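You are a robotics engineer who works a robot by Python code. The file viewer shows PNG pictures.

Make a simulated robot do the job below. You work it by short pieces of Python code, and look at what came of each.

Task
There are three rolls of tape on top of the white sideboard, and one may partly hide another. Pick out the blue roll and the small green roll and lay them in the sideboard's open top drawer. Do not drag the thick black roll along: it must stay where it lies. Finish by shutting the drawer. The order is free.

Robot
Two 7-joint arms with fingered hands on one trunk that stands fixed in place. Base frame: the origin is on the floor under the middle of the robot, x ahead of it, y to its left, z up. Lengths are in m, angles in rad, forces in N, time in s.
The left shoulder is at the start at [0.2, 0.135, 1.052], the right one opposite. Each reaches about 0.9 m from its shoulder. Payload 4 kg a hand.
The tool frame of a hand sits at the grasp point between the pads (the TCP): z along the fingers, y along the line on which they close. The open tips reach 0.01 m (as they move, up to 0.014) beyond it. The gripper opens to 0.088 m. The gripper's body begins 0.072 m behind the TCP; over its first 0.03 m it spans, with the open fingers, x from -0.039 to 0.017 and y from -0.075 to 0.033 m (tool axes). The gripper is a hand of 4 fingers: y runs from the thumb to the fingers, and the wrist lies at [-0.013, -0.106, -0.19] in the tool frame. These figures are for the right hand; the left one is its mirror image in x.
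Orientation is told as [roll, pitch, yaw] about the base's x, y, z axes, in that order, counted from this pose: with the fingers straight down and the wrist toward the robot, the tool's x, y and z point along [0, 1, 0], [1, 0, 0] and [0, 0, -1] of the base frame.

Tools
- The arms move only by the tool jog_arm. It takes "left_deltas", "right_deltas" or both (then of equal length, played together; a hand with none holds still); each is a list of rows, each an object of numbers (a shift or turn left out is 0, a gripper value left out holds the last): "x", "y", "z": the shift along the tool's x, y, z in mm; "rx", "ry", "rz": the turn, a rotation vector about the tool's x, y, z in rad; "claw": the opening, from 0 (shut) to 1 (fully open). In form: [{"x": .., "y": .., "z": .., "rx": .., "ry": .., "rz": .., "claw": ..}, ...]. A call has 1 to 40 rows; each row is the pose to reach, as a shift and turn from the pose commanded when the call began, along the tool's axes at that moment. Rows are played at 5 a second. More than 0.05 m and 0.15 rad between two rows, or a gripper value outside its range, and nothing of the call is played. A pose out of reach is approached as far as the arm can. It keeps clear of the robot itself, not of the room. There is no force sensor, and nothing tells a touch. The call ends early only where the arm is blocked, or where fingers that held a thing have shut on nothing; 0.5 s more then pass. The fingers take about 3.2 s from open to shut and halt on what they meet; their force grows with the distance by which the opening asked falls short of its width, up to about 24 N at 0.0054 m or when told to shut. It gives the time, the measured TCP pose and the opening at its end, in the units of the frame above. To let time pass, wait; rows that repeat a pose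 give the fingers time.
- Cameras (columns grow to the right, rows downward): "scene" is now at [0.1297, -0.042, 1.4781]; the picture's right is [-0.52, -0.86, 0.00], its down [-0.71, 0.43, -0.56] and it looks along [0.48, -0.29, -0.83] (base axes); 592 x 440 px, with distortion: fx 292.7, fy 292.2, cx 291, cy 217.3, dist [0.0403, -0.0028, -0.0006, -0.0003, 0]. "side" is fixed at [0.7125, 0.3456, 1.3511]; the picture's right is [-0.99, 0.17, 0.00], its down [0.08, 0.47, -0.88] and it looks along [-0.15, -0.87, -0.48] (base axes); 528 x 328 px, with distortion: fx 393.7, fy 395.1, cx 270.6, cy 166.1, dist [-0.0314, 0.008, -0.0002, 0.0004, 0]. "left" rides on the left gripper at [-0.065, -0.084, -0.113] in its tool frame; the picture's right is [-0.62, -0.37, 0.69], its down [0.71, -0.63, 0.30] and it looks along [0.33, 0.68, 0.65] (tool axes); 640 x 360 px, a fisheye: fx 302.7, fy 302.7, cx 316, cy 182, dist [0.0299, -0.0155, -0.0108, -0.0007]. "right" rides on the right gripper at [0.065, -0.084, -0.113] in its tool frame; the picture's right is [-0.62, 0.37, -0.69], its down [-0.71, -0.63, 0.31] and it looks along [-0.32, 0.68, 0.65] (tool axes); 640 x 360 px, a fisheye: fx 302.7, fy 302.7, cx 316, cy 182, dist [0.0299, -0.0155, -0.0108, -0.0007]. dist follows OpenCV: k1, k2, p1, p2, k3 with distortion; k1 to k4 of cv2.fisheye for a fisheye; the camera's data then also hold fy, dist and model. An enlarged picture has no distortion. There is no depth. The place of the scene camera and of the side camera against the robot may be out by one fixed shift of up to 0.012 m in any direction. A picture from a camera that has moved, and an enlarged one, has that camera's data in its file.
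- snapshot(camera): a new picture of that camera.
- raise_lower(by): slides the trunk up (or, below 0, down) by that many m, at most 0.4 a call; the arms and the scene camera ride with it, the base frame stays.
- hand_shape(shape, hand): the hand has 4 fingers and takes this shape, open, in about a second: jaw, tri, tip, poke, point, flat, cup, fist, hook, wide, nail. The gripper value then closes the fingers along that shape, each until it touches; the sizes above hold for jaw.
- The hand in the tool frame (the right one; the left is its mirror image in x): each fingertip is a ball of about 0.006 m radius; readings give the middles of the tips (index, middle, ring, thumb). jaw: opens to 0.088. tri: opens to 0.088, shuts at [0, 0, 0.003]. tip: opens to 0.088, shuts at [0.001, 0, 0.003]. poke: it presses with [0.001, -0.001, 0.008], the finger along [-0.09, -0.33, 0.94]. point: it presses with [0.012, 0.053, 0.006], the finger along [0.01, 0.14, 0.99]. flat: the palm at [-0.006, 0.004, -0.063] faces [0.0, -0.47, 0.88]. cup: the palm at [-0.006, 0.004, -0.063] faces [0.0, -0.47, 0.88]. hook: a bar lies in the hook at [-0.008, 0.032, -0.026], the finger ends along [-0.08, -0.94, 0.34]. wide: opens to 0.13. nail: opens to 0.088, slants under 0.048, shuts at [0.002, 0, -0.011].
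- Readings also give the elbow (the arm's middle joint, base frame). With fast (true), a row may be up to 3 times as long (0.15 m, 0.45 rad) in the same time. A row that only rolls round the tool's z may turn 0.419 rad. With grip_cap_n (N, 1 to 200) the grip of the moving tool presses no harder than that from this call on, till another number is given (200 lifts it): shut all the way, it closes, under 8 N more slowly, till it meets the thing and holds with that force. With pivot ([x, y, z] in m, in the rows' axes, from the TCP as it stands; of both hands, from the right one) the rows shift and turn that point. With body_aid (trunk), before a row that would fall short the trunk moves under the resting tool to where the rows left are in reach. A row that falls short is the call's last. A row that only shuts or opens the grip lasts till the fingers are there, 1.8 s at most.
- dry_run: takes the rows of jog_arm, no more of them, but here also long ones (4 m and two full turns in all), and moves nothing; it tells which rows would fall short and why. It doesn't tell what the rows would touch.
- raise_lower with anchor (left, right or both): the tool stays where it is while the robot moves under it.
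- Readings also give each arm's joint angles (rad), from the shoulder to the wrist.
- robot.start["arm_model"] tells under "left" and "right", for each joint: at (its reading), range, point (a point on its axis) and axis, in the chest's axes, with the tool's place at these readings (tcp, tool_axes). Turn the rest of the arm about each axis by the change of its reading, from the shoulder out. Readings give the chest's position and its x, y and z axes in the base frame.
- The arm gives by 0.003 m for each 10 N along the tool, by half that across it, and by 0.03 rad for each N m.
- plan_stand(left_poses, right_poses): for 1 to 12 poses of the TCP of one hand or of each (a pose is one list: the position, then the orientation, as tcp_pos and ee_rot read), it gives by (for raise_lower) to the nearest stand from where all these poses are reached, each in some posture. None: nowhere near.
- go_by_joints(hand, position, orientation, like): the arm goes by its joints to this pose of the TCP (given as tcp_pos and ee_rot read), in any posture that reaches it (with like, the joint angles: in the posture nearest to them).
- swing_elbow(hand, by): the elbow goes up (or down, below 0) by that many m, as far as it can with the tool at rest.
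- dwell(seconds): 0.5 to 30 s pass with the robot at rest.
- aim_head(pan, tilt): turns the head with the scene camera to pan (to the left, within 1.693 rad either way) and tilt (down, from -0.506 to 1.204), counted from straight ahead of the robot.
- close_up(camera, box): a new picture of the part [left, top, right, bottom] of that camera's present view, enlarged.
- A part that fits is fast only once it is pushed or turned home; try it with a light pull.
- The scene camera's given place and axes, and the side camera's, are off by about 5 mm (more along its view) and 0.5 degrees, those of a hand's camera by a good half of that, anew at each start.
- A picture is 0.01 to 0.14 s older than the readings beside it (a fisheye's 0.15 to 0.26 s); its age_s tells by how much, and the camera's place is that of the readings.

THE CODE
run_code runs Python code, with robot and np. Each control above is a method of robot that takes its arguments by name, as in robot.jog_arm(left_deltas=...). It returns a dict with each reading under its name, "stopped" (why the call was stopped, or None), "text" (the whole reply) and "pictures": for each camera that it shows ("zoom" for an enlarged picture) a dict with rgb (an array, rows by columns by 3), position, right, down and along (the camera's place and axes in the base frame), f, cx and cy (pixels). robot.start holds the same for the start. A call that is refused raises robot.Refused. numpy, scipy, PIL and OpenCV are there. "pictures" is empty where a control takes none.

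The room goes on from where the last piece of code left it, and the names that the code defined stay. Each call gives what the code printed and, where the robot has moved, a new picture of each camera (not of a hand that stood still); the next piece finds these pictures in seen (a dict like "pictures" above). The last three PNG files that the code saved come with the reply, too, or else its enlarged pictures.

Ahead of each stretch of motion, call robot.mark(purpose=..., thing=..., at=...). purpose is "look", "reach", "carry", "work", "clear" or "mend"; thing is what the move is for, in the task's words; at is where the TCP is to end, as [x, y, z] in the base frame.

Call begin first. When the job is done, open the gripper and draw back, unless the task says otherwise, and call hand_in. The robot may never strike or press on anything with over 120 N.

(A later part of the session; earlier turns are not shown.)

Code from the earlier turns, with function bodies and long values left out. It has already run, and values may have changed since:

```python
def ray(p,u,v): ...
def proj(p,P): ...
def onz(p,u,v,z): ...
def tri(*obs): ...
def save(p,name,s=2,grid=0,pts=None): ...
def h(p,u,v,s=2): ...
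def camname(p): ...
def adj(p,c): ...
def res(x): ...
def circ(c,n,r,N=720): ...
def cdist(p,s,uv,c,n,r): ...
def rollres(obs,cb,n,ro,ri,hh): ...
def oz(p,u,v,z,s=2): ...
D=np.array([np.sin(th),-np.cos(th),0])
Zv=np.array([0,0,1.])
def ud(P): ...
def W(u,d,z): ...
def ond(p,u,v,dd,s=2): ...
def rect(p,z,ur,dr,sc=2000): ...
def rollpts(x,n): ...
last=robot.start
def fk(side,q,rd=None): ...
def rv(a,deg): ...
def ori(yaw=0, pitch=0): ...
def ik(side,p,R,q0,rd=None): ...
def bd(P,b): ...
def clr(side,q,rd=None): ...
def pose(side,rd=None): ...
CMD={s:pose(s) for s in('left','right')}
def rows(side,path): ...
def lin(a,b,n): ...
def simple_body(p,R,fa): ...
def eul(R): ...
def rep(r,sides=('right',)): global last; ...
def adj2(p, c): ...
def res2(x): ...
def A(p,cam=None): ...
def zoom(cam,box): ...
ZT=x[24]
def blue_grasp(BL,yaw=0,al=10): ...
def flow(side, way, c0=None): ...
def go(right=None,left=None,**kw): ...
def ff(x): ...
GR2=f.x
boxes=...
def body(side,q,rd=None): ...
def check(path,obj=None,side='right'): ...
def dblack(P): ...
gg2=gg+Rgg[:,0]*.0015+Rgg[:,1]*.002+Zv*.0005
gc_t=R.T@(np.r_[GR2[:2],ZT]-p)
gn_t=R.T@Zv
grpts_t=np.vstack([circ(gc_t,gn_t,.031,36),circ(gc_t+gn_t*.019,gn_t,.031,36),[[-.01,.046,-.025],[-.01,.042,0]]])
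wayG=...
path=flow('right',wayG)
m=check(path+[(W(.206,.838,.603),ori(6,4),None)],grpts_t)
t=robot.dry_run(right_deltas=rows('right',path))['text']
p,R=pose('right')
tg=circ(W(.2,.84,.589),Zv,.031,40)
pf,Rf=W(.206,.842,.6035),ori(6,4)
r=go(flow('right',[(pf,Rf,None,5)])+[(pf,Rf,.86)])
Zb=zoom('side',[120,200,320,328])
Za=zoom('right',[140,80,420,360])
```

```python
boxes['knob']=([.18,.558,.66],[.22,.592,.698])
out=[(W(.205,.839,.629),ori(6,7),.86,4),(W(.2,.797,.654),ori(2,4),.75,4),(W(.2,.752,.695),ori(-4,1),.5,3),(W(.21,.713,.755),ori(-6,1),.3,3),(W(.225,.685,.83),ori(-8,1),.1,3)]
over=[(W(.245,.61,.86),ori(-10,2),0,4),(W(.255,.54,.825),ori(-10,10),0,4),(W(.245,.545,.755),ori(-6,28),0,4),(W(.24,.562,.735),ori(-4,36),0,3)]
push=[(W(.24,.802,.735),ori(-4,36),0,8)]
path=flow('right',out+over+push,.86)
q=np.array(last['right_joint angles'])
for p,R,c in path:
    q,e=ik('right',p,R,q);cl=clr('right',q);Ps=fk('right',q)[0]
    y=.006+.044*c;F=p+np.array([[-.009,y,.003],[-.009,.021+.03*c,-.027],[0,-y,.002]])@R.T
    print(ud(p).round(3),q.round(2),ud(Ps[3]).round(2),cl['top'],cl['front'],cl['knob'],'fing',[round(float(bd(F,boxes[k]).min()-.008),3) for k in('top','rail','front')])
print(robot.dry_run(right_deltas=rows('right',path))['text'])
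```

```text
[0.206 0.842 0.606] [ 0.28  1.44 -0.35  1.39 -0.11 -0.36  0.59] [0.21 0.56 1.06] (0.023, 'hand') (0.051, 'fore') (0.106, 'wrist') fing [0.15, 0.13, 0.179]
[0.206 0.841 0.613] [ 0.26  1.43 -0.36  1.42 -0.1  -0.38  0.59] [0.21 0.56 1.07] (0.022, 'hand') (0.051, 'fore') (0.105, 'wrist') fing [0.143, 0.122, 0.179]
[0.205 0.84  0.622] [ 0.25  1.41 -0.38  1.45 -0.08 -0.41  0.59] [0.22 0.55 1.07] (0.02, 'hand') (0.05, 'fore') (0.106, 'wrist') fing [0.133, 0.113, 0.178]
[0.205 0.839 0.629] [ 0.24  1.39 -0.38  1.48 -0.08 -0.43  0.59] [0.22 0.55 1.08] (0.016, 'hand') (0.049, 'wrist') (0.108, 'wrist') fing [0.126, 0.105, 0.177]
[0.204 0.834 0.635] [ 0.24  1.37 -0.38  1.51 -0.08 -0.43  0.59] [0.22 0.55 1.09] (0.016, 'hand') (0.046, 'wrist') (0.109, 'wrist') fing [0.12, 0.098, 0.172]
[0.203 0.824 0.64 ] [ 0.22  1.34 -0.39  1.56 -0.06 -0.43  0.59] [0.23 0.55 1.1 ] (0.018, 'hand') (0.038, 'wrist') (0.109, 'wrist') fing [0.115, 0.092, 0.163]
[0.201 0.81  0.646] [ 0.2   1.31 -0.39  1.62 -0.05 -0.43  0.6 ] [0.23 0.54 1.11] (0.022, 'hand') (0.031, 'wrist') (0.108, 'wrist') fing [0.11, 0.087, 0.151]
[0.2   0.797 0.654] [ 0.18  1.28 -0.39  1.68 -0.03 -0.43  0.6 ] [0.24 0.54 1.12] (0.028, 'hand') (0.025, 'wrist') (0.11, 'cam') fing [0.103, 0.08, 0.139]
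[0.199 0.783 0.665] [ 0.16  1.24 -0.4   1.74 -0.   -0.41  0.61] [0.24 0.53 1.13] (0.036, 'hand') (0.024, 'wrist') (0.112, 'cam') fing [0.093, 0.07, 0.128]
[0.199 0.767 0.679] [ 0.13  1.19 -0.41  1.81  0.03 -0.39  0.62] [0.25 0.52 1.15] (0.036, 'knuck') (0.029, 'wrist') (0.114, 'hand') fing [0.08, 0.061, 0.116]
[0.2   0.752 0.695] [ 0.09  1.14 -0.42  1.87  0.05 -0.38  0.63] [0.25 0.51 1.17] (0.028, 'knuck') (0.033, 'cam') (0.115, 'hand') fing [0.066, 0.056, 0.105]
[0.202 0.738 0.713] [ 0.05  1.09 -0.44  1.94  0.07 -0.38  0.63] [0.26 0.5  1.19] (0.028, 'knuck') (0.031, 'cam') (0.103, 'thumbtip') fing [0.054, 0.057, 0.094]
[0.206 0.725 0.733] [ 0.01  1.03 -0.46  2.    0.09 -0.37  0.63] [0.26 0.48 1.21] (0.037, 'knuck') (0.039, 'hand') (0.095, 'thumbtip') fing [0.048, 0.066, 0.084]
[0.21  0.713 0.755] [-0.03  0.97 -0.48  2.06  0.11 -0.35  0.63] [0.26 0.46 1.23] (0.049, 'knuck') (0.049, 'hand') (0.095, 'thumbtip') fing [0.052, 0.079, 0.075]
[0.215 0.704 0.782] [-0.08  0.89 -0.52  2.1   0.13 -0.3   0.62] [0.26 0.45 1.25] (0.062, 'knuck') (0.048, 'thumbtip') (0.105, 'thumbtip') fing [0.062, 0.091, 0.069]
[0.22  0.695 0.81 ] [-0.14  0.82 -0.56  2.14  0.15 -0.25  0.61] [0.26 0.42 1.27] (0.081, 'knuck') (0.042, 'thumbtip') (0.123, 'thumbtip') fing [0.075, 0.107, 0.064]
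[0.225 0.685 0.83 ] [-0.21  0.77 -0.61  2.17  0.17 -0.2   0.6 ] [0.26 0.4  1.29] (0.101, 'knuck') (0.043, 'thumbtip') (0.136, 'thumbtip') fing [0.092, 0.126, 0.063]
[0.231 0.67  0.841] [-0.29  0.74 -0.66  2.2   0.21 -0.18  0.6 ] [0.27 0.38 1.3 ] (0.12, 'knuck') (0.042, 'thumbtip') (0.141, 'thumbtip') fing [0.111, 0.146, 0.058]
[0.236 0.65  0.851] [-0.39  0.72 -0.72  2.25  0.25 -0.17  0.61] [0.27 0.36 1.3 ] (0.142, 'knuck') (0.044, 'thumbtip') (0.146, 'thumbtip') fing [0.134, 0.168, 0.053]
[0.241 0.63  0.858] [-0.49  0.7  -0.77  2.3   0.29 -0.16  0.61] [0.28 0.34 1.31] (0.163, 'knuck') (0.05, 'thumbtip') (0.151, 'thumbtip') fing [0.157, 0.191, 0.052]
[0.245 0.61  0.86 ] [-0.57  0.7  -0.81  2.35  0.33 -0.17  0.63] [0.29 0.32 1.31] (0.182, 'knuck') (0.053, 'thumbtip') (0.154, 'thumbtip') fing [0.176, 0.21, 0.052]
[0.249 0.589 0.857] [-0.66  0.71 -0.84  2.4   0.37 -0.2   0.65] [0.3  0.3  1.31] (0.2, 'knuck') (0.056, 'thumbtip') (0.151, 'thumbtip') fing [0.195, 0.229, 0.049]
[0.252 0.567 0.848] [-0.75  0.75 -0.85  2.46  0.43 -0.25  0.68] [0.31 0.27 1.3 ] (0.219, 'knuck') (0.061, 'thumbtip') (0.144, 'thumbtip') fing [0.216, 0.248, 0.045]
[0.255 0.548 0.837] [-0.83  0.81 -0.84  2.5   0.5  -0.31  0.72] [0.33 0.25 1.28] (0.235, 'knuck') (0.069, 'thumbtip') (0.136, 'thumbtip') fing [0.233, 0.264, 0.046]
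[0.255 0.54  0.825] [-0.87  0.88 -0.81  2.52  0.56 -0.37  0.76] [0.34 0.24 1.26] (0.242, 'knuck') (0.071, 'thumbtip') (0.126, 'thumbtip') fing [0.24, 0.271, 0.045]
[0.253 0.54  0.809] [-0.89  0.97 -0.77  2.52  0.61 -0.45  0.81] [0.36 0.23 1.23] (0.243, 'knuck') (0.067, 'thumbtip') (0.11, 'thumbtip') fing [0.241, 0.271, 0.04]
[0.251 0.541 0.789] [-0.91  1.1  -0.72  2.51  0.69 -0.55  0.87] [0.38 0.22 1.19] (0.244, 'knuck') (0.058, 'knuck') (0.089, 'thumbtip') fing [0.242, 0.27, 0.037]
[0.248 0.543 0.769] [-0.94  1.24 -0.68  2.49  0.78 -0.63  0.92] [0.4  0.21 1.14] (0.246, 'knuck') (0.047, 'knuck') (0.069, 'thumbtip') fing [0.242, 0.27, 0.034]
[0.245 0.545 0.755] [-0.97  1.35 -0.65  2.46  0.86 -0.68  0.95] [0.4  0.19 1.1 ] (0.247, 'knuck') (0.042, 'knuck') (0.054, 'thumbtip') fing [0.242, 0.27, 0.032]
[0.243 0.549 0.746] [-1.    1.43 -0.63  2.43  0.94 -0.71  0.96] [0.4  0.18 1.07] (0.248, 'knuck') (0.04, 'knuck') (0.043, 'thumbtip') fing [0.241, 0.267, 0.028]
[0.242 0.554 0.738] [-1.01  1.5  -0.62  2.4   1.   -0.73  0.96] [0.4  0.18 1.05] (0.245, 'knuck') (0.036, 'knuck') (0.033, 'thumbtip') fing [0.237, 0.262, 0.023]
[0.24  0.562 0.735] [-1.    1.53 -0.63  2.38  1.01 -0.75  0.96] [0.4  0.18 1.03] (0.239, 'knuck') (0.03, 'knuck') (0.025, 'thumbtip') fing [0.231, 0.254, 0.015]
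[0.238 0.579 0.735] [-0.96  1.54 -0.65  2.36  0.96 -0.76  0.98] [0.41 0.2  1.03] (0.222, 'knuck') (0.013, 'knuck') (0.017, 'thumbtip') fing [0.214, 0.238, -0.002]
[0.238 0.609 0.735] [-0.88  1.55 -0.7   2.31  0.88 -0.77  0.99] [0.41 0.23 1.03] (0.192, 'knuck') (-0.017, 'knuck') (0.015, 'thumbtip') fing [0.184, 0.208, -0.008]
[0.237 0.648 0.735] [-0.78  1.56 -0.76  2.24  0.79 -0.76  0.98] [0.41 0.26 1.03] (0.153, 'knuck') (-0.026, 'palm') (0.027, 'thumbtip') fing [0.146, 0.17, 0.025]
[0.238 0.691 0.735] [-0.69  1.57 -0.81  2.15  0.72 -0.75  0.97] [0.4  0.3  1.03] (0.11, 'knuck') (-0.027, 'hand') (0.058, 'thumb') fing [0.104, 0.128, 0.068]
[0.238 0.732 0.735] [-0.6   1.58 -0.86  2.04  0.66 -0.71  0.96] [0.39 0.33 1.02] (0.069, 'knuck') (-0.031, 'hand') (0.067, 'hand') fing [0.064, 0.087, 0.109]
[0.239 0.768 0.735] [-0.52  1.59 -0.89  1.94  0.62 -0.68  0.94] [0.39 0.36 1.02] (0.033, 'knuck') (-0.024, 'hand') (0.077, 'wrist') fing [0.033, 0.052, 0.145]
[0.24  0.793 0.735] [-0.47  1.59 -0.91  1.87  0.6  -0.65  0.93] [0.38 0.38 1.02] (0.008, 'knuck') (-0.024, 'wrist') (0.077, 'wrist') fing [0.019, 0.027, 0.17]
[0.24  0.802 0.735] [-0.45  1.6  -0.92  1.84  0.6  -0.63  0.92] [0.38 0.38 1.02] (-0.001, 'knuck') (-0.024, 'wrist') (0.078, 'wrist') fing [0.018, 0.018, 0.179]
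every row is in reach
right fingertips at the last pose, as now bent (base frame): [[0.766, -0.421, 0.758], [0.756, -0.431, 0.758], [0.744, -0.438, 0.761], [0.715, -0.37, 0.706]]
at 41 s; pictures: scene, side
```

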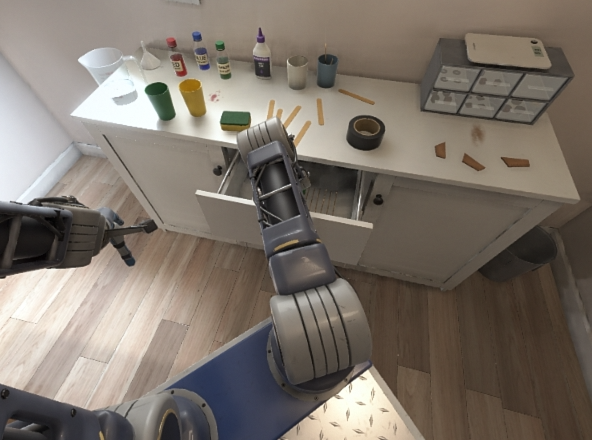

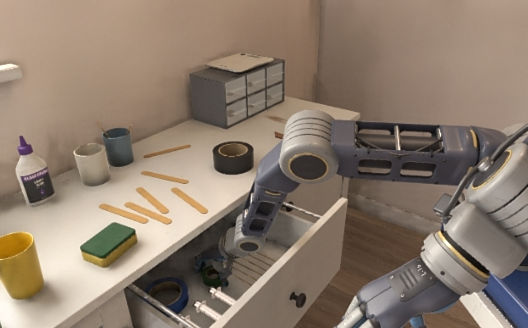

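```python
out=[(W(.205,.838,.629),ori(6,7),.86,4),(W(.2,.797,.654),ori(2,4),.75,4),(W(.2,.752,.695),ori(-2,1),.5,3),(W(.21,.715,.755),ori(0,1),.3,3),(W(.235,.685,.83),ori(10,1),.1,3)]
over=[(W(.275,.61,.855),ori(24,1),0,4),(W(.295,.545,.82),ori(32,6),0,4),(W(.29,.548,.745),ori(32,22),0,4),(W(.28,.562,.705),ori(28,34),0,3)]
push=[(W(.28,.802,.705),ori(20,40),0,8)]
path=flow('right',out+over+push,.86)
def sim(path):
  q=np.array(last['right_joint angles'])
  for p,R,c in path:
    q,e=ik('right',p,R,q);cl=clr('right',q);Ps=fk('right',q)[0]
    y=.006+.044*c;F=p+np.array([[-.023,y,.001],[-.023,.021+.03*c,-.027],[.005,y,.003],[0,-y,.002]])@R.T
    print(ud(p).round(3),q.round(2),ud(Ps[3]).round(2),cl['top'],cl['front'],cl['knob'],'fing',[round(float(bd(F,boxes[k]).min()-.008),3) for k in('top','rail','front')])
  print(robot.dry_run(right_deltas=rows('right',path))['text'])
sim(path)
```

```text
[0.206 0.842 0.606] [ 0.28  1.44 -0.35  1.39 -0.11 -0.36  0.59] [0.21 0.56 1.06] (0.023, 'hand') (0.051, 'fore') (0.106, 'wrist') fing [0.15, 0.13, 0.179]
[0.206 0.841 0.613] [ 0.26  1.43 -0.36  1.42 -0.09 -0.39  0.59] [0.21 0.56 1.07] (0.022, 'hand') (0.051, 'fore') (0.105, 'wrist') fing [0.143, 0.122, 0.179]
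[0.205 0.84  0.622] [ 0.25  1.41 -0.38  1.46 -0.08 -0.41  0.59] [0.22 0.55 1.07] (0.021, 'hand') (0.05, 'fore') (0.105, 'wrist') fing [0.133, 0.113, 0.178]
[0.205 0.838 0.629] [ 0.24  1.39 -0.38  1.49 -0.08 -0.43  0.59] [0.22 0.55 1.08] (0.017, 'hand') (0.048, 'wrist') (0.107, 'wrist') fing [0.126, 0.105, 0.176]
[0.204 0.833 0.635] [ 0.23  1.37 -0.38  1.52 -0.07 -0.43  0.59] [0.22 0.55 1.09] (0.016, 'hand') (0.044, 'wrist') (0.109, 'wrist') fing [0.12, 0.098, 0.171]
[0.203 0.823 0.64 ] [ 0.22  1.34 -0.39  1.57 -0.06 -0.43  0.59] [0.23 0.55 1.1 ] (0.018, 'hand') (0.038, 'wrist') (0.108, 'wrist') fing [0.115, 0.092, 0.162]
[0.201 0.81  0.646] [ 0.2   1.31 -0.39  1.62 -0.04 -0.43  0.6 ] [0.23 0.54 1.11] (0.022, 'hand') (0.03, 'wrist') (0.108, 'wrist') fing [0.11, 0.087, 0.15]
[0.2   0.797 0.654] [ 0.18  1.28 -0.39  1.68 -0.03 -0.43  0.6 ] [0.24 0.54 1.12] (0.028, 'hand') (0.025, 'wrist') (0.11, 'cam') fing [0.103, 0.08, 0.139]
[0.199 0.783 0.665] [ 0.16  1.24 -0.4   1.74 -0.01 -0.42  0.61] [0.24 0.53 1.14] (0.036, 'hand') (0.024, 'wrist') (0.111, 'cam') fing [0.093, 0.07, 0.128]
[0.199 0.767 0.679] [ 0.14  1.19 -0.4   1.81  0.01 -0.4   0.62] [0.24 0.52 1.15] (0.035, 'knuck') (0.029, 'wrist') (0.114, 'hand') fing [0.08, 0.061, 0.116]
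[0.2   0.752 0.695] [ 0.11  1.13 -0.41  1.88  0.02 -0.4   0.62] [0.25 0.51 1.17] (0.028, 'knuck') (0.03, 'cam') (0.115, 'thumbtip') fing [0.066, 0.056, 0.105]
[0.202 0.739 0.713] [ 0.08  1.08 -0.42  1.95  0.02 -0.41  0.61] [0.25 0.5  1.19] (0.027, 'knuck') (0.028, 'cam') (0.103, 'thumbtip') fing [0.054, 0.057, 0.095]
[0.205 0.726 0.733] [ 0.06  1.02 -0.43  2.01  0.01 -0.41  0.6 ] [0.25 0.49 1.21] (0.035, 'knuck') (0.038, 'cam') (0.096, 'thumbtip') fing [0.047, 0.064, 0.085]
[0.21  0.715 0.755] [ 0.03  0.95 -0.44  2.07  0.   -0.4   0.59] [0.25 0.48 1.23] (0.046, 'knuck') (0.05, 'hand') (0.096, 'thumbtip') fing [0.049, 0.075, 0.077]
[0.217 0.706 0.782] [ 0.01  0.87 -0.44  2.11 -0.03 -0.38  0.57] [0.24 0.46 1.26] (0.059, 'knuck') (0.05, 'thumbtip') (0.107, 'thumbtip') fing [0.058, 0.087, 0.071]
[0.226 0.696 0.811] [ 0.    0.77 -0.44  2.16 -0.09 -0.36  0.54] [0.23 0.44 1.28] (0.079, 'knuck') (0.043, 'thumbtip') (0.124, 'thumbtip') fing [0.07, 0.103, 0.065]
[0.235 0.685 0.83 ] [-0.    0.71 -0.42  2.19 -0.14 -0.35  0.51] [0.22 0.43 1.3 ] (0.098, 'knuck') (0.043, 'thumbtip') (0.136, 'thumbtip') fing [0.087, 0.121, 0.063]
[0.245 0.67  0.84 ] [-0.02  0.66 -0.42  2.23 -0.17 -0.35  0.49] [0.21 0.42 1.31] (0.116, 'knuck') (0.041, 'thumbtip') (0.14, 'thumbtip') fing [0.105, 0.139, 0.056]
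[0.256 0.65  0.848] [-0.05  0.62 -0.41  2.28 -0.19 -0.37  0.47] [0.21 0.41 1.32] (0.137, 'knuck') (0.041, 'thumbtip') (0.144, 'thumbtip') fing [0.126, 0.16, 0.05]
[0.266 0.629 0.853] [-0.09  0.59 -0.4   2.32 -0.2  -0.39  0.45] [0.21 0.39 1.33] (0.157, 'knuck') (0.045, 'thumbtip') (0.149, 'thumbtip') fing [0.147, 0.181, 0.047]
[0.275 0.61  0.855] [-0.12  0.56 -0.4   2.36 -0.2  -0.41  0.43] [0.21 0.38 1.34] (0.174, 'knuck') (0.048, 'thumbtip') (0.152, 'thumbtip') fing [0.165, 0.199, 0.047]
[0.282 0.59  0.852] [-0.17  0.56 -0.41  2.41 -0.19 -0.47  0.4 ] [0.22 0.38 1.34] (0.191, 'knuck') (0.05, 'thumbtip') (0.15, 'thumbtip') fing [0.182, 0.216, 0.044]
[0.289 0.569 0.844] [-0.22  0.58 -0.41  2.47 -0.16 -0.56  0.38] [0.23 0.37 1.33] (0.207, 'knuck') (0.055, 'thumbtip') (0.144, 'thumbtip') fing [0.2, 0.233, 0.038]
[0.294 0.552 0.832] [-0.25  0.62 -0.4   2.51 -0.12 -0.67  0.36] [0.24 0.37 1.32] (0.221, 'knuck') (0.06, 'thumbtip') (0.137, 'thumbtip') fing [0.215, 0.247, 0.033]
[0.295 0.545 0.82 ] [-0.27  0.68 -0.4   2.54 -0.09 -0.78  0.36] [0.26 0.37 1.31] (0.226, 'knuck') (0.061, 'thumbtip') (0.127, 'thumbtip') fing [0.221, 0.252, 0.029]
[0.294 0.545 0.804] [-0.27  0.77 -0.39  2.55 -0.05 -0.91  0.36] [0.28 0.38 1.29] (0.226, 'knuck') (0.057, 'thumbtip') (0.113, 'thumbtip') fing [0.221, 0.251, 0.022]
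[0.293 0.545 0.784] [-0.27  0.89 -0.36  2.55  0.01 -1.1   0.37] [0.3  0.4  1.25] (0.226, 'knuck') (0.043, 'knuck') (0.094, 'thumbtip') fing [0.222, 0.251, 0.02]
[0.292 0.546 0.763] [-0.26  1.02 -0.34  2.54  0.07 -1.29  0.39] [0.32 0.41 1.21] (0.228, 'knuck') (0.03, 'knuck') (0.075, 'thumbtip') fing [0.223, 0.251, 0.014]
[0.29  0.548 0.745] [-0.25  1.14 -0.31  2.52  0.14 -1.45  0.4 ] [0.34 0.42 1.17] (0.231, 'knuck') (0.024, 'knuck') (0.061, 'thumbtip') fing [0.225, 0.252, 0.015]
[0.288 0.551 0.728] [-0.25  1.25 -0.28  2.47  0.22 -1.58  0.42] [0.34 0.43 1.13] (0.233, 'knuck') (0.023, 'knuck') (0.05, 'thumbtip') fing [0.226, 0.252, 0.015]
[0.284 0.556 0.712] [-0.23  1.35 -0.24  2.42  0.31 -1.69  0.44] [0.35 0.43 1.09] (0.233, 'knuck') (0.023, 'knuck') (0.042, 'thumbtip') fing [0.227, 0.251, 0.011]
[0.28  0.562 0.705] [-0.22  1.4  -0.23  2.38  0.36 -1.74  0.45] [0.35 0.44 1.07] (0.231, 'knuck') (0.02, 'knuck') (0.036, 'thumbtip') fing [0.224, 0.247, 0.005]
[0.276 0.578 0.705] [-0.2   1.41 -0.24  2.35  0.36 -1.74  0.45] [0.34 0.44 1.07] (0.217, 'knuck') (0.006, 'knuck') (0.029, 'thumbtip') fing [0.21, 0.233, -0.008]
[0.275 0.607 0.705] [-0.17  1.4  -0.28  2.29  0.34 -1.69  0.45] [0.33 0.46 1.08] (0.189, 'knuck') (-0.02, 'knuck') (0.027, 'thumb') fing [0.182, 0.205, -0.008]
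[0.274 0.646 0.705] [-0.13  1.39 -0.32  2.21  0.31 -1.61  0.45] [0.32 0.47 1.08] (0.152, 'knuck') (-0.028, 'palm') (0.025, 'thumb') fing [0.147, 0.167, 0.024]
[0.275 0.689 0.705] [-0.09  1.39 -0.36  2.1   0.27 -1.52  0.44] [0.31 0.48 1.08] (0.112, 'knuck') (-0.038, 'hand') (0.027, 'hand') fing [0.109, 0.127, 0.067]
[0.277 0.731 0.705] [-0.05  1.39 -0.39  1.99  0.24 -1.42  0.44] [0.3  0.49 1.08] (0.072, 'knuck') (-0.04, 'hand') (0.033, 'hand') fing [0.075, 0.087, 0.109]
[0.278 0.767 0.705] [-0.01  1.4  -0.41  1.88  0.23 -1.34  0.44] [0.29 0.5  1.08] (0.04, 'knuck') (-0.044, 'wrist') (0.033, 'wrist') fing [0.053, 0.055, 0.145]
[0.28  0.792 0.705] [ 0.02  1.41 -0.43  1.8   0.22 -1.27  0.43] [0.29 0.51 1.08] (0.02, 'knuck') (-0.053, 'wrist') (0.033, 'wrist') fing [0.048, 0.036, 0.17]
[0.28  0.802 0.705] [ 0.03  1.41 -0.43  1.77  0.21 -1.25  0.43] [0.28 0.51 1.07] (0.014, 'knuck') (-0.049, 'wrist') (0.034, 'wrist') fing [0.048, 0.03, 0.18]
every row is in reach
right fingertips at the last pose, as now bent (base frame): [[0.801, -0.378, 0.73], [0.795, -0.391, 0.73], [0.787, -0.403, 0.733], [0.736, -0.354, 0.674]]
at 41 s; pictures: scene, side
```

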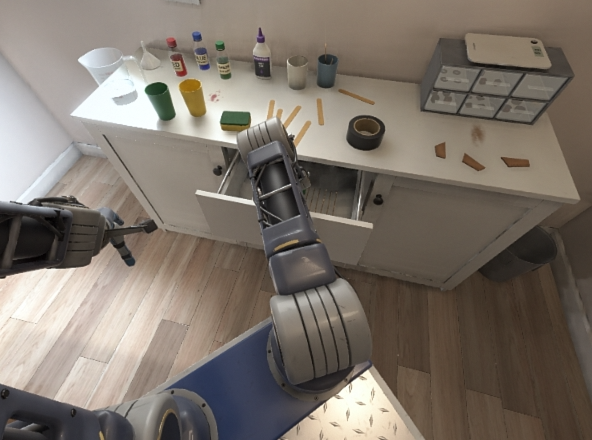

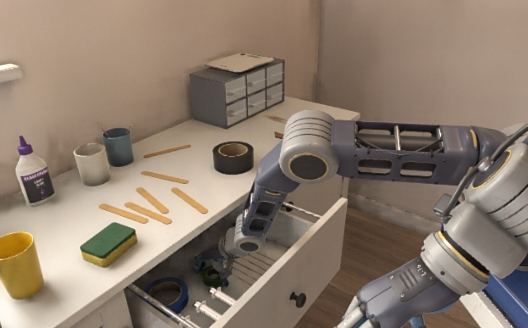

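```python
out=[(W(.205,.838,.629),ori(6,7),.86,4),(W(.2,.797,.654),ori(2,4),.86,4),(W(.188,.752,.695),ori(-4,1),.86,3),(W(.178,.708,.755),ori(-4,1),.86,3),(W(.155,.705,.84),ori(0,4),.86,3),(W(.05,.715,.905),ori(0,6),.86,5)]
pr=flow('right',out,.86);sim(pr)
ql0=np.array(last['left_joint angles'])
for yaw,pit in[(0,40),(5,45),(-20,40)]:
    Pp,Rp=W(.25,.555,.71),ori(yaw,pit)
    q=ql0.copy()
    for p,R,c in lin(CMD['left'],(Pp,Rp),20): q,e=ik('left',p,R,q)
    print(yaw,pit,'jog',q.round(2),ud(fk('left',q)[0][3]))
    qn,e=ik('left',Pp,Rp,[-.75,1.,0,2.,0,-1.2,0]);print(' joints',qn.round(2),ud(fk('left',qn)[0][3]))
    print(np.array([ud(fk('left',ql0*(1-t)+qn*t)[2]) for t in np.linspace(0,1,7)]).round(3).tolist())
    pl_=flow('left',[(*CMD['left'],None,8),(Pp,Rp,None,18),(Pp+D*.25,Rp,None,8)])
    print(robot.dry_run(left_deltas=rows('left',pl_),right_deltas=rows('right',pr+[pr[-1]]*12))['text'])
```

```text
[0.206 0.842 0.606] [ 0.28  1.44 -0.35  1.39 -0.11 -0.36  0.59] [0.21 0.56 1.06] (0.023, 'hand') (0.051, 'fore') (0.106, 'wrist') fing [0.15, 0.13, 0.179]
[0.206 0.841 0.613] [ 0.26  1.43 -0.36  1.42 -0.09 -0.39  0.59] [0.21 0.56 1.07] (0.022, 'hand') (0.051, 'fore') (0.105, 'wrist') fing [0.143, 0.122, 0.179]
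[0.205 0.84  0.622] [ 0.25  1.41 -0.38  1.46 -0.08 -0.41  0.59] [0.22 0.55 1.07] (0.021, 'hand') (0.05, 'fore') (0.105, 'wrist') fing [0.133, 0.113, 0.178]
[0.205 0.838 0.629] [ 0.24  1.39 -0.38  1.49 -0.08 -0.43  0.59] [0.22 0.55 1.08] (0.017, 'hand') (0.048, 'wrist') (0.107, 'wrist') fing [0.126, 0.105, 0.176]
[0.204 0.833 0.635] [ 0.23  1.37 -0.38  1.52 -0.07 -0.43  0.59] [0.22 0.55 1.09] (0.016, 'hand') (0.044, 'wrist') (0.109, 'wrist') fing [0.12, 0.098, 0.171]
[0.203 0.823 0.64 ] [ 0.22  1.34 -0.39  1.57 -0.06 -0.43  0.59] [0.23 0.55 1.1 ] (0.018, 'hand') (0.038, 'wrist') (0.108, 'wrist') fing [0.115, 0.092, 0.16]
[0.202 0.81  0.646] [ 0.2   1.31 -0.39  1.62 -0.04 -0.43  0.6 ] [0.23 0.54 1.11] (0.022, 'hand') (0.03, 'wrist') (0.108, 'wrist') fing [0.11, 0.087, 0.147]
[0.2   0.797 0.654] [ 0.18  1.28 -0.39  1.68 -0.03 -0.43  0.6 ] [0.24 0.54 1.12] (0.028, 'hand') (0.025, 'wrist') (0.11, 'cam') fing [0.103, 0.08, 0.134]
[0.197 0.783 0.665] [ 0.16  1.24 -0.4   1.74 -0.   -0.41  0.61] [0.24 0.53 1.13] (0.036, 'hand') (0.024, 'wrist') (0.111, 'cam') fing [0.093, 0.07, 0.121]
[0.192 0.768 0.679] [ 0.14  1.19 -0.41  1.81  0.02 -0.4   0.62] [0.24 0.52 1.15] (0.035, 'knuck') (0.029, 'wrist') (0.115, 'hand') fing [0.08, 0.058, 0.105]
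[0.188 0.752 0.695] [ 0.12  1.13 -0.41  1.89  0.03 -0.4   0.63] [0.24 0.51 1.17] (0.028, 'knuck') (0.033, 'cam') (0.115, 'hand') fing [0.064, 0.05, 0.089]
[0.185 0.735 0.713] [ 0.1   1.08 -0.42  1.97  0.03 -0.42  0.62] [0.24 0.5  1.19] (0.031, 'knuck') (0.028, 'cam') (0.1, 'thumbtip') fing [0.05, 0.05, 0.073]
[0.182 0.719 0.733] [ 0.07  1.01 -0.44  2.06  0.03 -0.44  0.62] [0.24 0.49 1.21] (0.043, 'knuck') (0.035, 'hand') (0.089, 'thumbtip') fing [0.042, 0.058, 0.056]
[0.178 0.708 0.755] [ 0.06  0.94 -0.45  2.12  0.01 -0.44  0.61] [0.24 0.48 1.24] (0.054, 'knuck') (0.044, 'thumb') (0.091, 'thumbtip') fing [0.041, 0.067, 0.045]
[0.172 0.705 0.783] [ 0.07  0.86 -0.47  2.17 -0.02 -0.43  0.59] [0.23 0.47 1.26] (0.061, 'knuck') (0.049, 'thumbtip') (0.107, 'thumbtip') fing [0.042, 0.071, 0.042]
[0.164 0.705 0.815] [ 0.08  0.77 -0.48  2.21 -0.08 -0.43  0.56] [0.21 0.46 1.29] (0.077, 'knuck') (0.052, 'thumbtip') (0.132, 'thumbtip') fing [0.043, 0.072, 0.044]
[0.155 0.705 0.84 ] [ 0.09  0.7  -0.5   2.24 -0.12 -0.42  0.54] [0.2  0.44 1.31] (0.094, 'knuck') (0.064, 'thumbtip') (0.154, 'thumbtip') fing [0.047, 0.081, 0.055]
[0.137 0.706 0.858] [ 0.13  0.64 -0.51  2.27 -0.17 -0.41  0.53] [0.18 0.44 1.32] (0.108, 'knuck') (0.076, 'thumbtip') (0.173, 'thumbtip') fing [0.055, 0.09, 0.068]
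[0.11  0.708 0.876] [ 0.21  0.58 -0.5   2.28 -0.26 -0.4   0.52] [0.15 0.43 1.33] (0.12, 'thumbtip') (0.09, 'thumbtip') (0.196, 'thumbtip') fing [0.066, 0.1, 0.083]
[0.082 0.711 0.891] [ 0.31  0.53 -0.47  2.28 -0.36 -0.39  0.53] [0.13 0.43 1.35] (0.124, 'thumbtip') (0.104, 'thumbtip') (0.221, 'thumbtip') fing [0.076, 0.11, 0.096]
[0.059 0.714 0.901] [ 0.4   0.5  -0.45  2.28 -0.44 -0.38  0.55] [0.11 0.43 1.35] (0.128, 'thumbtip') (0.114, 'thumbtip') (0.24, 'thumbtip') fing [0.084, 0.116, 0.106]
[0.05  0.715 0.905] [ 0.44  0.48 -0.43  2.27 -0.48 -0.38  0.56] [0.1  0.43 1.35] (0.129, 'thumbtip') (0.117, 'thumbtip') (0.248, 'thumbtip') fing [0.087, 0.119, 0.11]
every row is in reach
right fingertips at the last pose, as now bent (base frame): [[0.577, -0.497, 0.906], [0.567, -0.507, 0.906], [0.557, -0.516, 0.91], [0.51, -0.438, 0.897]]
0 40 jog [-0.6   1.32  0.09  2.1  -3.27  1.61  3.02] [0.2976 0.3989 1.1036]
 joints [-0.73  1.32 -0.02  2.1  -0.07 -1.62  0.  ] [0.2585 0.4033 1.1049]
[[0.441, 0.329, 0.974], [0.364, 0.368, 0.916], [0.293, 0.415, 0.878], [0.242, 0.47, 0.845], [0.218, 0.52, 0.806], [0.222, 0.553, 0.759], [0.25, 0.555, 0.71]]
left hand would fall short: row 10, 11, 12, 13, 14, 15, 16, 17, 18, 19, 20, 21, 22, 23, 24, 25, 26, 27, 28, 29, 30, 31, 32, 33, 34 (row 10: joint 4 at its end (1 is at the shoulder); short by 0.009 m and 0.035 rad; another posture of the arm reaches the last pose; with body_aid the robot looks for a place from which the rows are in reach)
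left fingertips at the last pose, as now bent (base frame): [[0.771, -0.423, 0.742], [0.782, -0.414, 0.741], [0.79, -0.403, 0.744], [0.72, -0.366, 0.678]]
right fingertips at the last pose, as now bent (base frame): [[0.577, -0.497, 0.906], [0.567, -0.507, 0.906], [0.557, -0.516, 0.91], [0.51, -0.438, 0.897]]
5 45 jog [-0.67  1.38  0.08  2.07 -3.14  1.74  3.06] [0.2744 0.4045 1.0841]
 joints [-0.75  1.37  0.01  2.08  0.06 -1.74  0.01] [0.2494 0.4061 1.0852]
[[0.441, 0.329, 0.974], [0.357, 0.372, 0.915], [0.281, 0.424, 0.878], [0.228, 0.483, 0.847], [0.207, 0.535, 0.808], [0.217, 0.564, 0.76], [0.25, 0.555, 0.71]]
left hand would fall short: row 10, 11, 12, 13, 14, 15, 16, 17, 18, 19, 20, 21, 22, 23, 24, 25, 26, 27, 28, 29, 30, 31, 32, 33, 34 (row 10: joint 4 at its end (1 is at the shoulder); short by 0.009 m and 0.035 rad; another posture of the arm reaches the last pose; with body_aid the robot looks for a place from which the rows are in reach)
left fingertips at the last pose, as now bent (base frame): [[0.771, -0.419, 0.745], [0.781, -0.409, 0.745], [0.789, -0.397, 0.747], [0.72, -0.37, 0.675]]
right fingertips at the last pose, as now bent (base frame): [[0.577, -0.497, 0.906], [0.567, -0.507, 0.906], [0.557, -0.516, 0.91], [0.51, -0.438, 0.897]]
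-20 40 jog [-0.41  1.31  0.09  2.02 -3.8   1.43  2.96] [0.3647 0.38   1.107 ]
 joints [-0.64  1.32 -0.14  2.02 -0.54 -1.58  0.02] [0.2929 0.3995 1.1052]
[[0.441, 0.329, 0.974], [0.381, 0.364, 0.918], [0.323, 0.405, 0.876], [0.277, 0.452, 0.838], [0.249, 0.499, 0.799], [0.24, 0.537, 0.756], [0.25, 0.555, 0.71]]
left hand would fall short: row 10, 11, 12, 13, 14, 15, 16, 17, 18, 19, 20, 21, 22, 23, 24, 25, 26, 27, 28, 29, 30, 31, 32, 33, 34 (row 10: joint 4 at its end (1 is at the shoulder); short by 0.009 m and 0.035 rad; another posture of the arm reaches the last pose; with body_aid the robot looks for a place from which the rows are in reach)
left fingertips at the last pose, as now bent (base frame): [[0.759, -0.43, 0.742], [0.772, -0.425, 0.741], [0.784, -0.417, 0.744], [0.731, -0.359, 0.678]]
right fingertips at the last pose, as now bent (base frame): [[0.577, -0.497, 0.906], [0.567, -0.507, 0.906], [0.557, -0.516, 0.91], [0.51, -0.438, 0.897]]
at 41 s; pictures: scene, side
```

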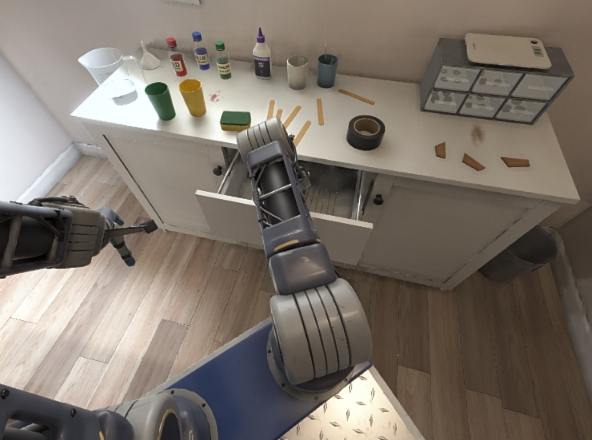

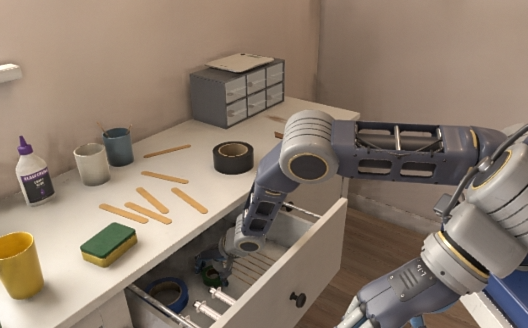

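```python
Pp,Rp=W(.265,.555,.715),ori(0,38)
qn,e=ik('left',Pp,Rp,[-.75,1.,0,2.,0,-1.2,0])
off=CMD['left'][0]-fk('left',ql0)[2];print(off,pose('left')[0]-fk('left',ql0)[2])
q1=ql0+np.array([-.02,.09,0,-.08,0,-.32,0])
first=[]
for t in(.12,.35,.65,1.):
    _,_,p,R=fk('left',ql0*(1-t)+q1*t);first.append((p,R,1-.2*t,1))
print([ud(f[0]) for f in first],ud(first[-1][1][:,2]),ud(first[-1][1][:,1]))
wayL=first+[(W(.36,.44,.85),ori(18,16),.4,7),(W(.28,.52,.745),ori(3,33),.05,6),(Pp,Rp,0,4)]
pl_=flow('left',wayL,1.0)
q=ql0.copy()
for p,R,c in pl_:
    q,e=ik('left',p,R,q);print(ud(p).round(3),q.round(2),ud(fk('left',q)[0][3]).round(2),ud(fk('left',q)[0][5]).round(2))
hold=[(*CMD['left'],1.0)]*12
PL=hold+pl_;PR=pr+[pr[-1]]*(len(PL)-len(pr))
print(len(PL),robot.dry_run(left_deltas=rows('left',PL+[(Pp+D*.25,Rp,0)]),right_deltas=rows('right',PR+[PR[-1]]))['text'])
```

```text
[0.00061988 0.0003035  0.00090403] [ 0.00261988 -0.0014965   0.00060403]
[array([0.4341, 0.3341, 0.9715]), array([0.4211, 0.3427, 0.967 ]), array([0.4037, 0.3529, 0.9624]), array([0.3829, 0.3633, 0.9588])] [-0.2673 -0.0255 -0.9633] [ 0.549   0.8175 -0.174 ]
[0.434 0.334 0.972] [-0.35  0.01 -0.17  2.55 -2.03  0.09  2.18] [0.26 0.08 1.41] [0.38 0.25 1.16]
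[0.421 0.343 0.967] [-0.35  0.03 -0.16  2.53 -2.02  0.01  2.17] [0.26 0.09 1.41] [0.38 0.26 1.16]
[0.404 0.353 0.962] [-0.45  0.06 -0.25  2.51 -2.01 -0.09  2.16] [0.26 0.1  1.41] [0.38 0.26 1.16]
[0.383 0.363 0.959] [-0.45  0.09 -0.25  2.48 -2.01 -0.2   2.16] [0.27 0.11 1.41] [0.39 0.27 1.16]
[0.375 0.374 0.951] [-0.41  0.12 -0.18  2.48 -1.74 -0.18  1.88] [0.27 0.12 1.4 ] [0.38 0.28 1.15]
[0.371 0.386 0.939] [-0.46  0.17 -0.19  2.5  -1.14 -0.19  1.26] [0.27 0.13 1.4 ] [0.37 0.29 1.13]
[0.37  0.397 0.923] [-0.67  0.24 -0.38  2.53 -0.7  -0.31  0.81] [0.26 0.16 1.39] [0.36 0.29 1.11]
[0.37  0.408 0.905] [-0.8   0.34 -0.49  2.55 -0.49 -0.48  0.59] [0.25 0.2  1.38] [0.35 0.29 1.09]
[0.37  0.42  0.886] [-0.86  0.46 -0.54  2.57 -0.36 -0.67  0.48] [0.24 0.24 1.36] [0.34 0.29 1.06]
[0.367 0.43  0.868] [-0.9   0.58 -0.54  2.58 -0.26 -0.86  0.42] [0.23 0.27 1.33] [0.33 0.29 1.03]
[0.36 0.44 0.85] [-0.92  0.69 -0.52  2.58 -0.2  -1.01  0.38] [0.22 0.3  1.31] [0.32 0.29 1.  ]
[0.349 0.451 0.832] [-0.93  0.79 -0.49  2.56 -0.15 -1.14  0.37] [0.21 0.32 1.28] [0.32 0.29 0.98]
[0.335 0.465 0.813] [-0.94  0.9  -0.45  2.52 -0.1  -1.26  0.36] [0.21 0.35 1.25] [0.31 0.3  0.95]
[0.319 0.481 0.793] [-0.95  0.99 -0.41  2.47 -0.06 -1.36  0.35] [0.2  0.36 1.22] [0.3  0.3  0.92]
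[0.304 0.496 0.774] [-0.95  1.08 -0.37  2.41 -0.04 -1.44  0.34] [0.19 0.38 1.19] [0.29 0.31 0.89]
[0.29  0.51  0.758] [-0.96  1.15 -0.34  2.34 -0.02 -1.5   0.33] [0.19 0.39 1.16] [0.29 0.32 0.87]
[0.28  0.52  0.745] [-0.97  1.21 -0.32  2.29  0.   -1.54  0.32] [0.18 0.39 1.15] [0.28 0.33 0.85]
[0.273 0.53  0.735] [-0.97  1.25 -0.31  2.24  0.02 -1.56  0.31] [0.18 0.39 1.13] [0.28 0.33 0.83]
[0.268 0.542 0.725] [-0.97  1.29 -0.3   2.18  0.02 -1.57  0.31] [0.18 0.4  1.12] [0.28 0.34 0.82]
[0.266 0.551 0.718] [-0.97  1.31 -0.3   2.13  0.03 -1.58  0.31] [0.18 0.4  1.11] [0.28 0.35 0.8 ]
[0.265 0.555 0.715] [-0.97  1.33 -0.3   2.11  0.03 -1.58  0.3 ] [0.18 0.4  1.1 ] [0.28 0.35 0.8 ]
33 left hand would fall short: row 21, 22, 23, 24 (row 21: joint 4 at its end (1 is at the shoulder); short by 0.01 m and 0.052 rad; another posture of the arm reaches the last pose; with body_aid the robot looks for a place from which the rows are in reach)
left fingertips at the last pose, as now bent (base frame): [[0.782, -0.413, 0.745], [0.793, -0.404, 0.745], [0.801, -0.393, 0.747], [0.73, -0.355, 0.685]]
right fingertips at the last pose, as now bent (base frame): [[0.577, -0.497, 0.906], [0.567, -0.507, 0.906], [0.557, -0.516, 0.91], [0.51, -0.438, 0.897]]
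at 41 s; pictures: scene, side
```

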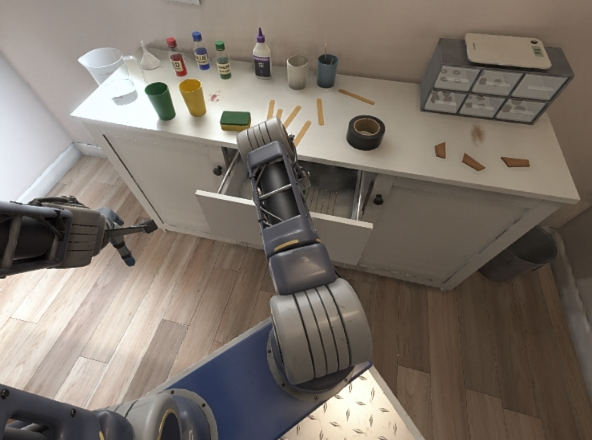

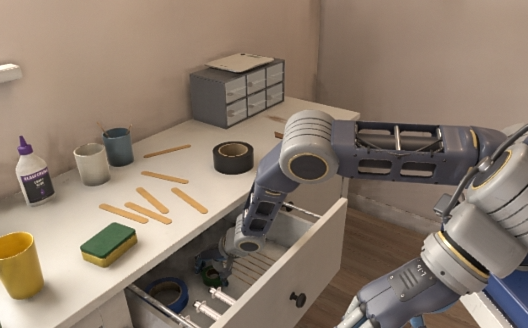

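```python
wayL=first+[(W(.335,.465,.87),ori(18,11),.4,6),(W(.28,.525,.755),ori(3,30),.05,6),(Pp,Rp,0,4)]
pl_=flow('left',wayL,1.0)
q=ql0.copy();Q=[]
for p,R,c in pl_:
    q,e=ik('left',p,R,q);Q.append(q)
print(np.array(Q)[:,3].max(),Q[-1].round(2))
PL=[(*CMD['left'],1.0)]*14+pl_;PR=pr+[pr[-1]]*(len(PL)-len(pr))
t=robot.dry_run(left_deltas=rows('left',PL+[(Pp+D*.25,Rp,0)]),right_deltas=rows('right',PR+[PR[-1]]))['text'];print(t)
if 'short' not in t:
    robot.mark(purpose='clear',thing='small green roll',at=[float(v) for v in pr[-1][0]])
    r=go(pr[:17])
    if not r['stopped']:
        robot.mark(purpose='reach',thing='top drawer',at=[float(v) for v in Pp])
        r=go(pr[17:]+[pr[-1]]*(len(pl_)-5),pl_,grip_cap_n=20);print(r['left_fingertips'])
    Zb=zoom('side',[110,170,380,328]);Za=zoom('left',[200,60,500,360]);Zc_=zoom('scene',[180,110,400,275])
    save(Za,'a.png',1.5);save(Zb,'b.png',2.5);save(Zc_,'c.png',2)
```

```text
2.552394329758206 [-1.06  1.36 -0.39  2.11  0.08 -1.57  0.42]
every row is in reach
left fingertips at the last pose, as now bent (base frame): [[0.782, -0.413, 0.745], [0.793, -0.404, 0.745], [0.801, -0.393, 0.747], [0.73, -0.355, 0.685]]
right fingertips at the last pose, as now bent (base frame): [[0.577, -0.497, 0.906], [0.567, -0.507, 0.906], [0.557, -0.516, 0.91], [0.51, -0.438, 0.897]]
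stopped None t 44.5 chest [0.201, -0.0004, 1.0525]
right [0.1549 0.705  0.8392] err [-0.1 -0.1 -0.8] 0.18 open 0.078 [0.091, 0.7, -0.501, 2.251, -0.12, -0.428, 0.538] elbow [0.1932 0.4449 1.3058]

stopped None t 50.2 chest [0.2012, -0.001, 1.0504]
right [0.0505 0.7138 0.9054] err [-0.5  1.2  0.4] 0.26 open 0.0779 [0.438, 0.482, -0.433, 2.281, -0.475, -0.384, 0.55] elbow [0.0978 0.4268 1.3542]
left [0.265  0.5538 0.7165] err [-0.8  0.8  1.5] 0.26 open 0.0 [-0.904, 1.309, -0.234, 2.122, 0.002, -1.59, 0.232] elbow [0.2021 0.4031 1.1106]

[[-0.0052, 0.0023, 0.0041], [0.0098, 0.0017, 0.0032], [0.0236, 0.0026, -0.0006], [-0.0003, -0.005, 0.0025]]
at 50 s; pictures: scene, right, left, side, a.png, b.png, c.png
```

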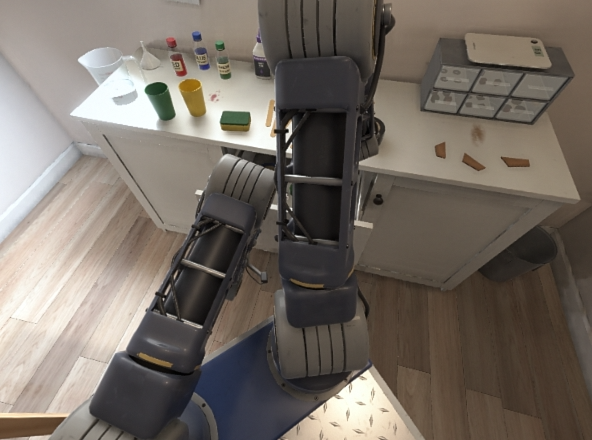

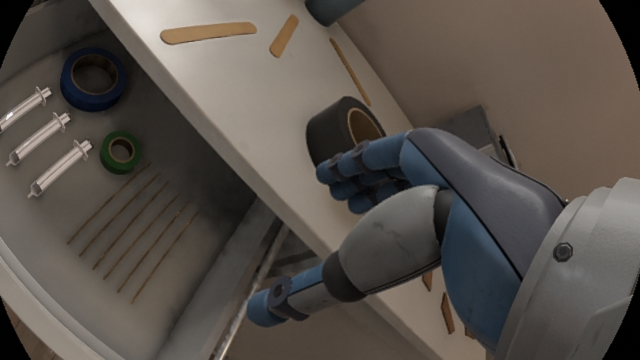

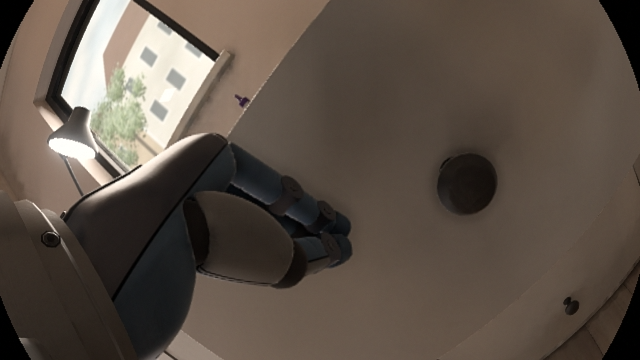

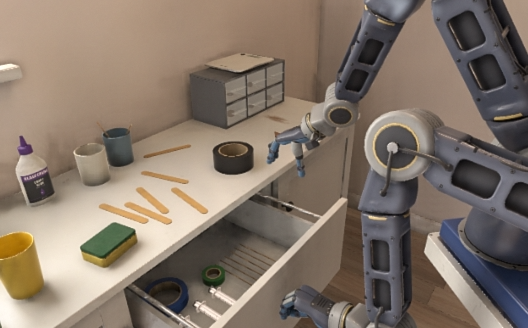

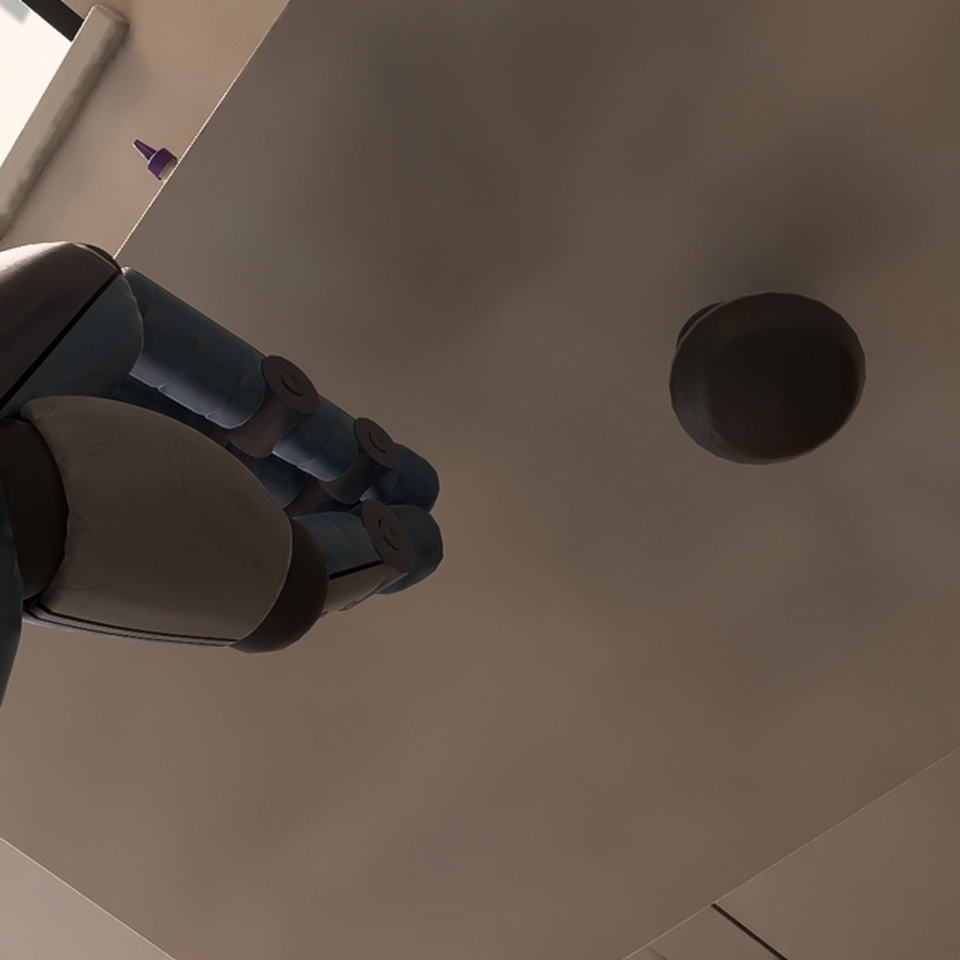

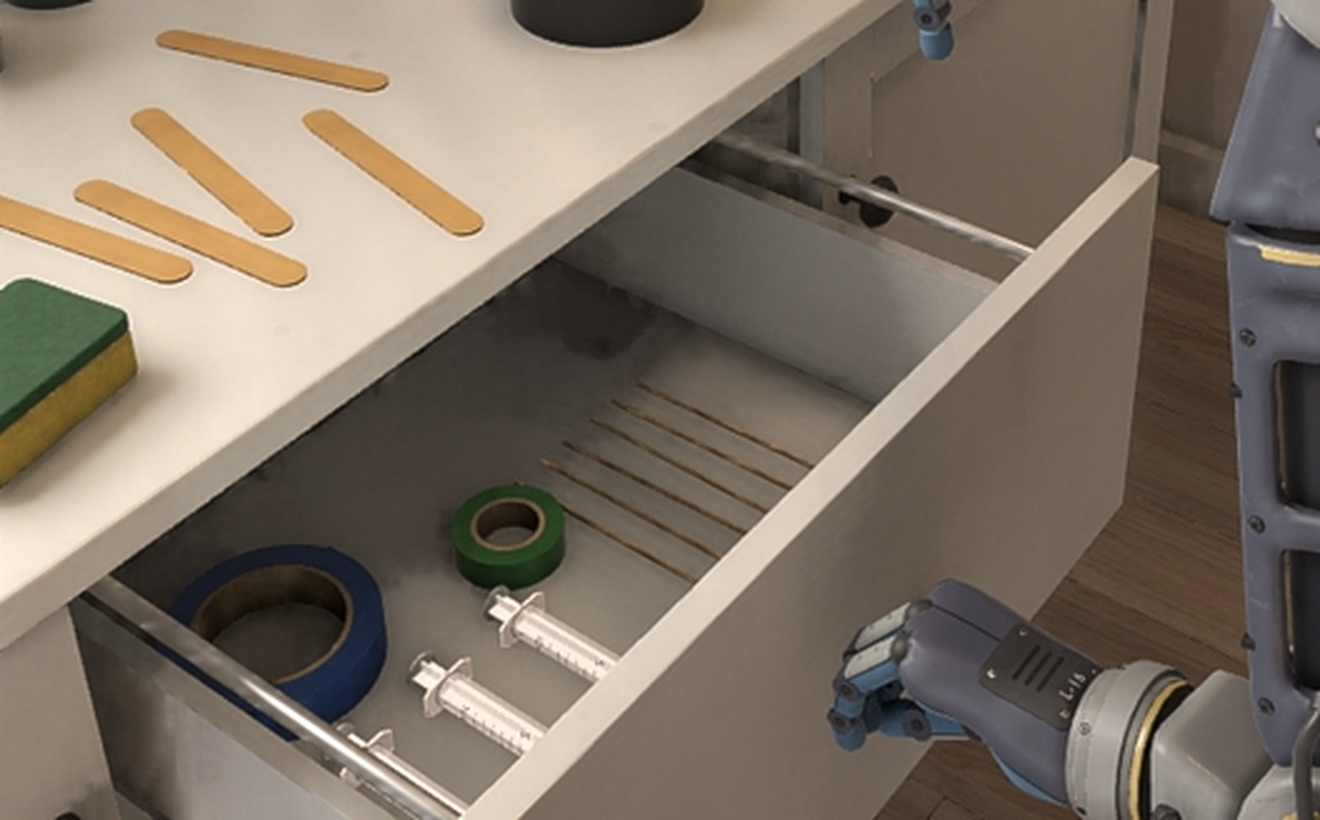

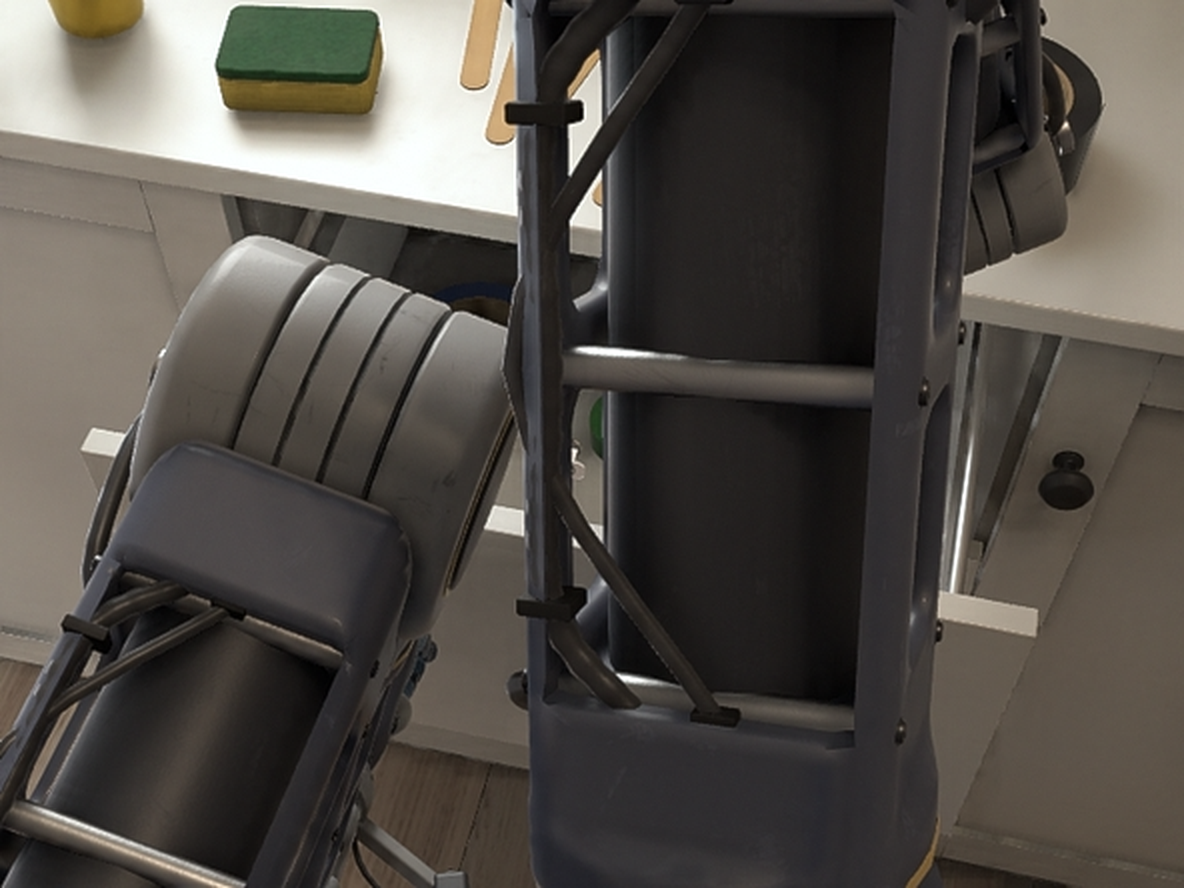

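```python
Rq=ori(0,41)
robot.mark(purpose='work',thing='top drawer',at=[float(v) for v in W(.262,.803,.70)])
ds=[.577,.585,.597,.613,.632,.653,.674,.695,.715,.733,.749,.763,.774,.783,.789,.792]
path=flow('left',[(W(.263,.57,.70),Rq,None,3)])+[(W(.263,d,.70),Rq,None) for d in ds]
r=go(left=path);print(r['left_fingertips'])
Zb=zoom('side',[100,170,330,328]);Za=zoom('right',[200,170,380,350]);Zc_=zoom('scene',[200,135,260,190])
save(Za,'a.png',1.5);save(Zb,'b.png',2.5);save(Zc_,'c.png',2)
```

```text
stopped None t 54.3 chest [0.2027, -0.0012, 1.0513]
left [0.2602 0.7923 0.7024] err [-1.7 -2.2  2.4] 0.18 open 0.0 [-0.845, 1.506, -0.223, 1.171, 0.002, -0.894, 0.227] elbow [0.2215 0.4064 1.0398]

[[-0.0057, 0.0017, 0.004], [0.0098, 0.0017, 0.0032], [0.0236, 0.0026, -0.0006], [-0.0003, -0.005, 0.0025]]
at 54 s; pictures: scene, left, side, a.png, b.png, c.png
```

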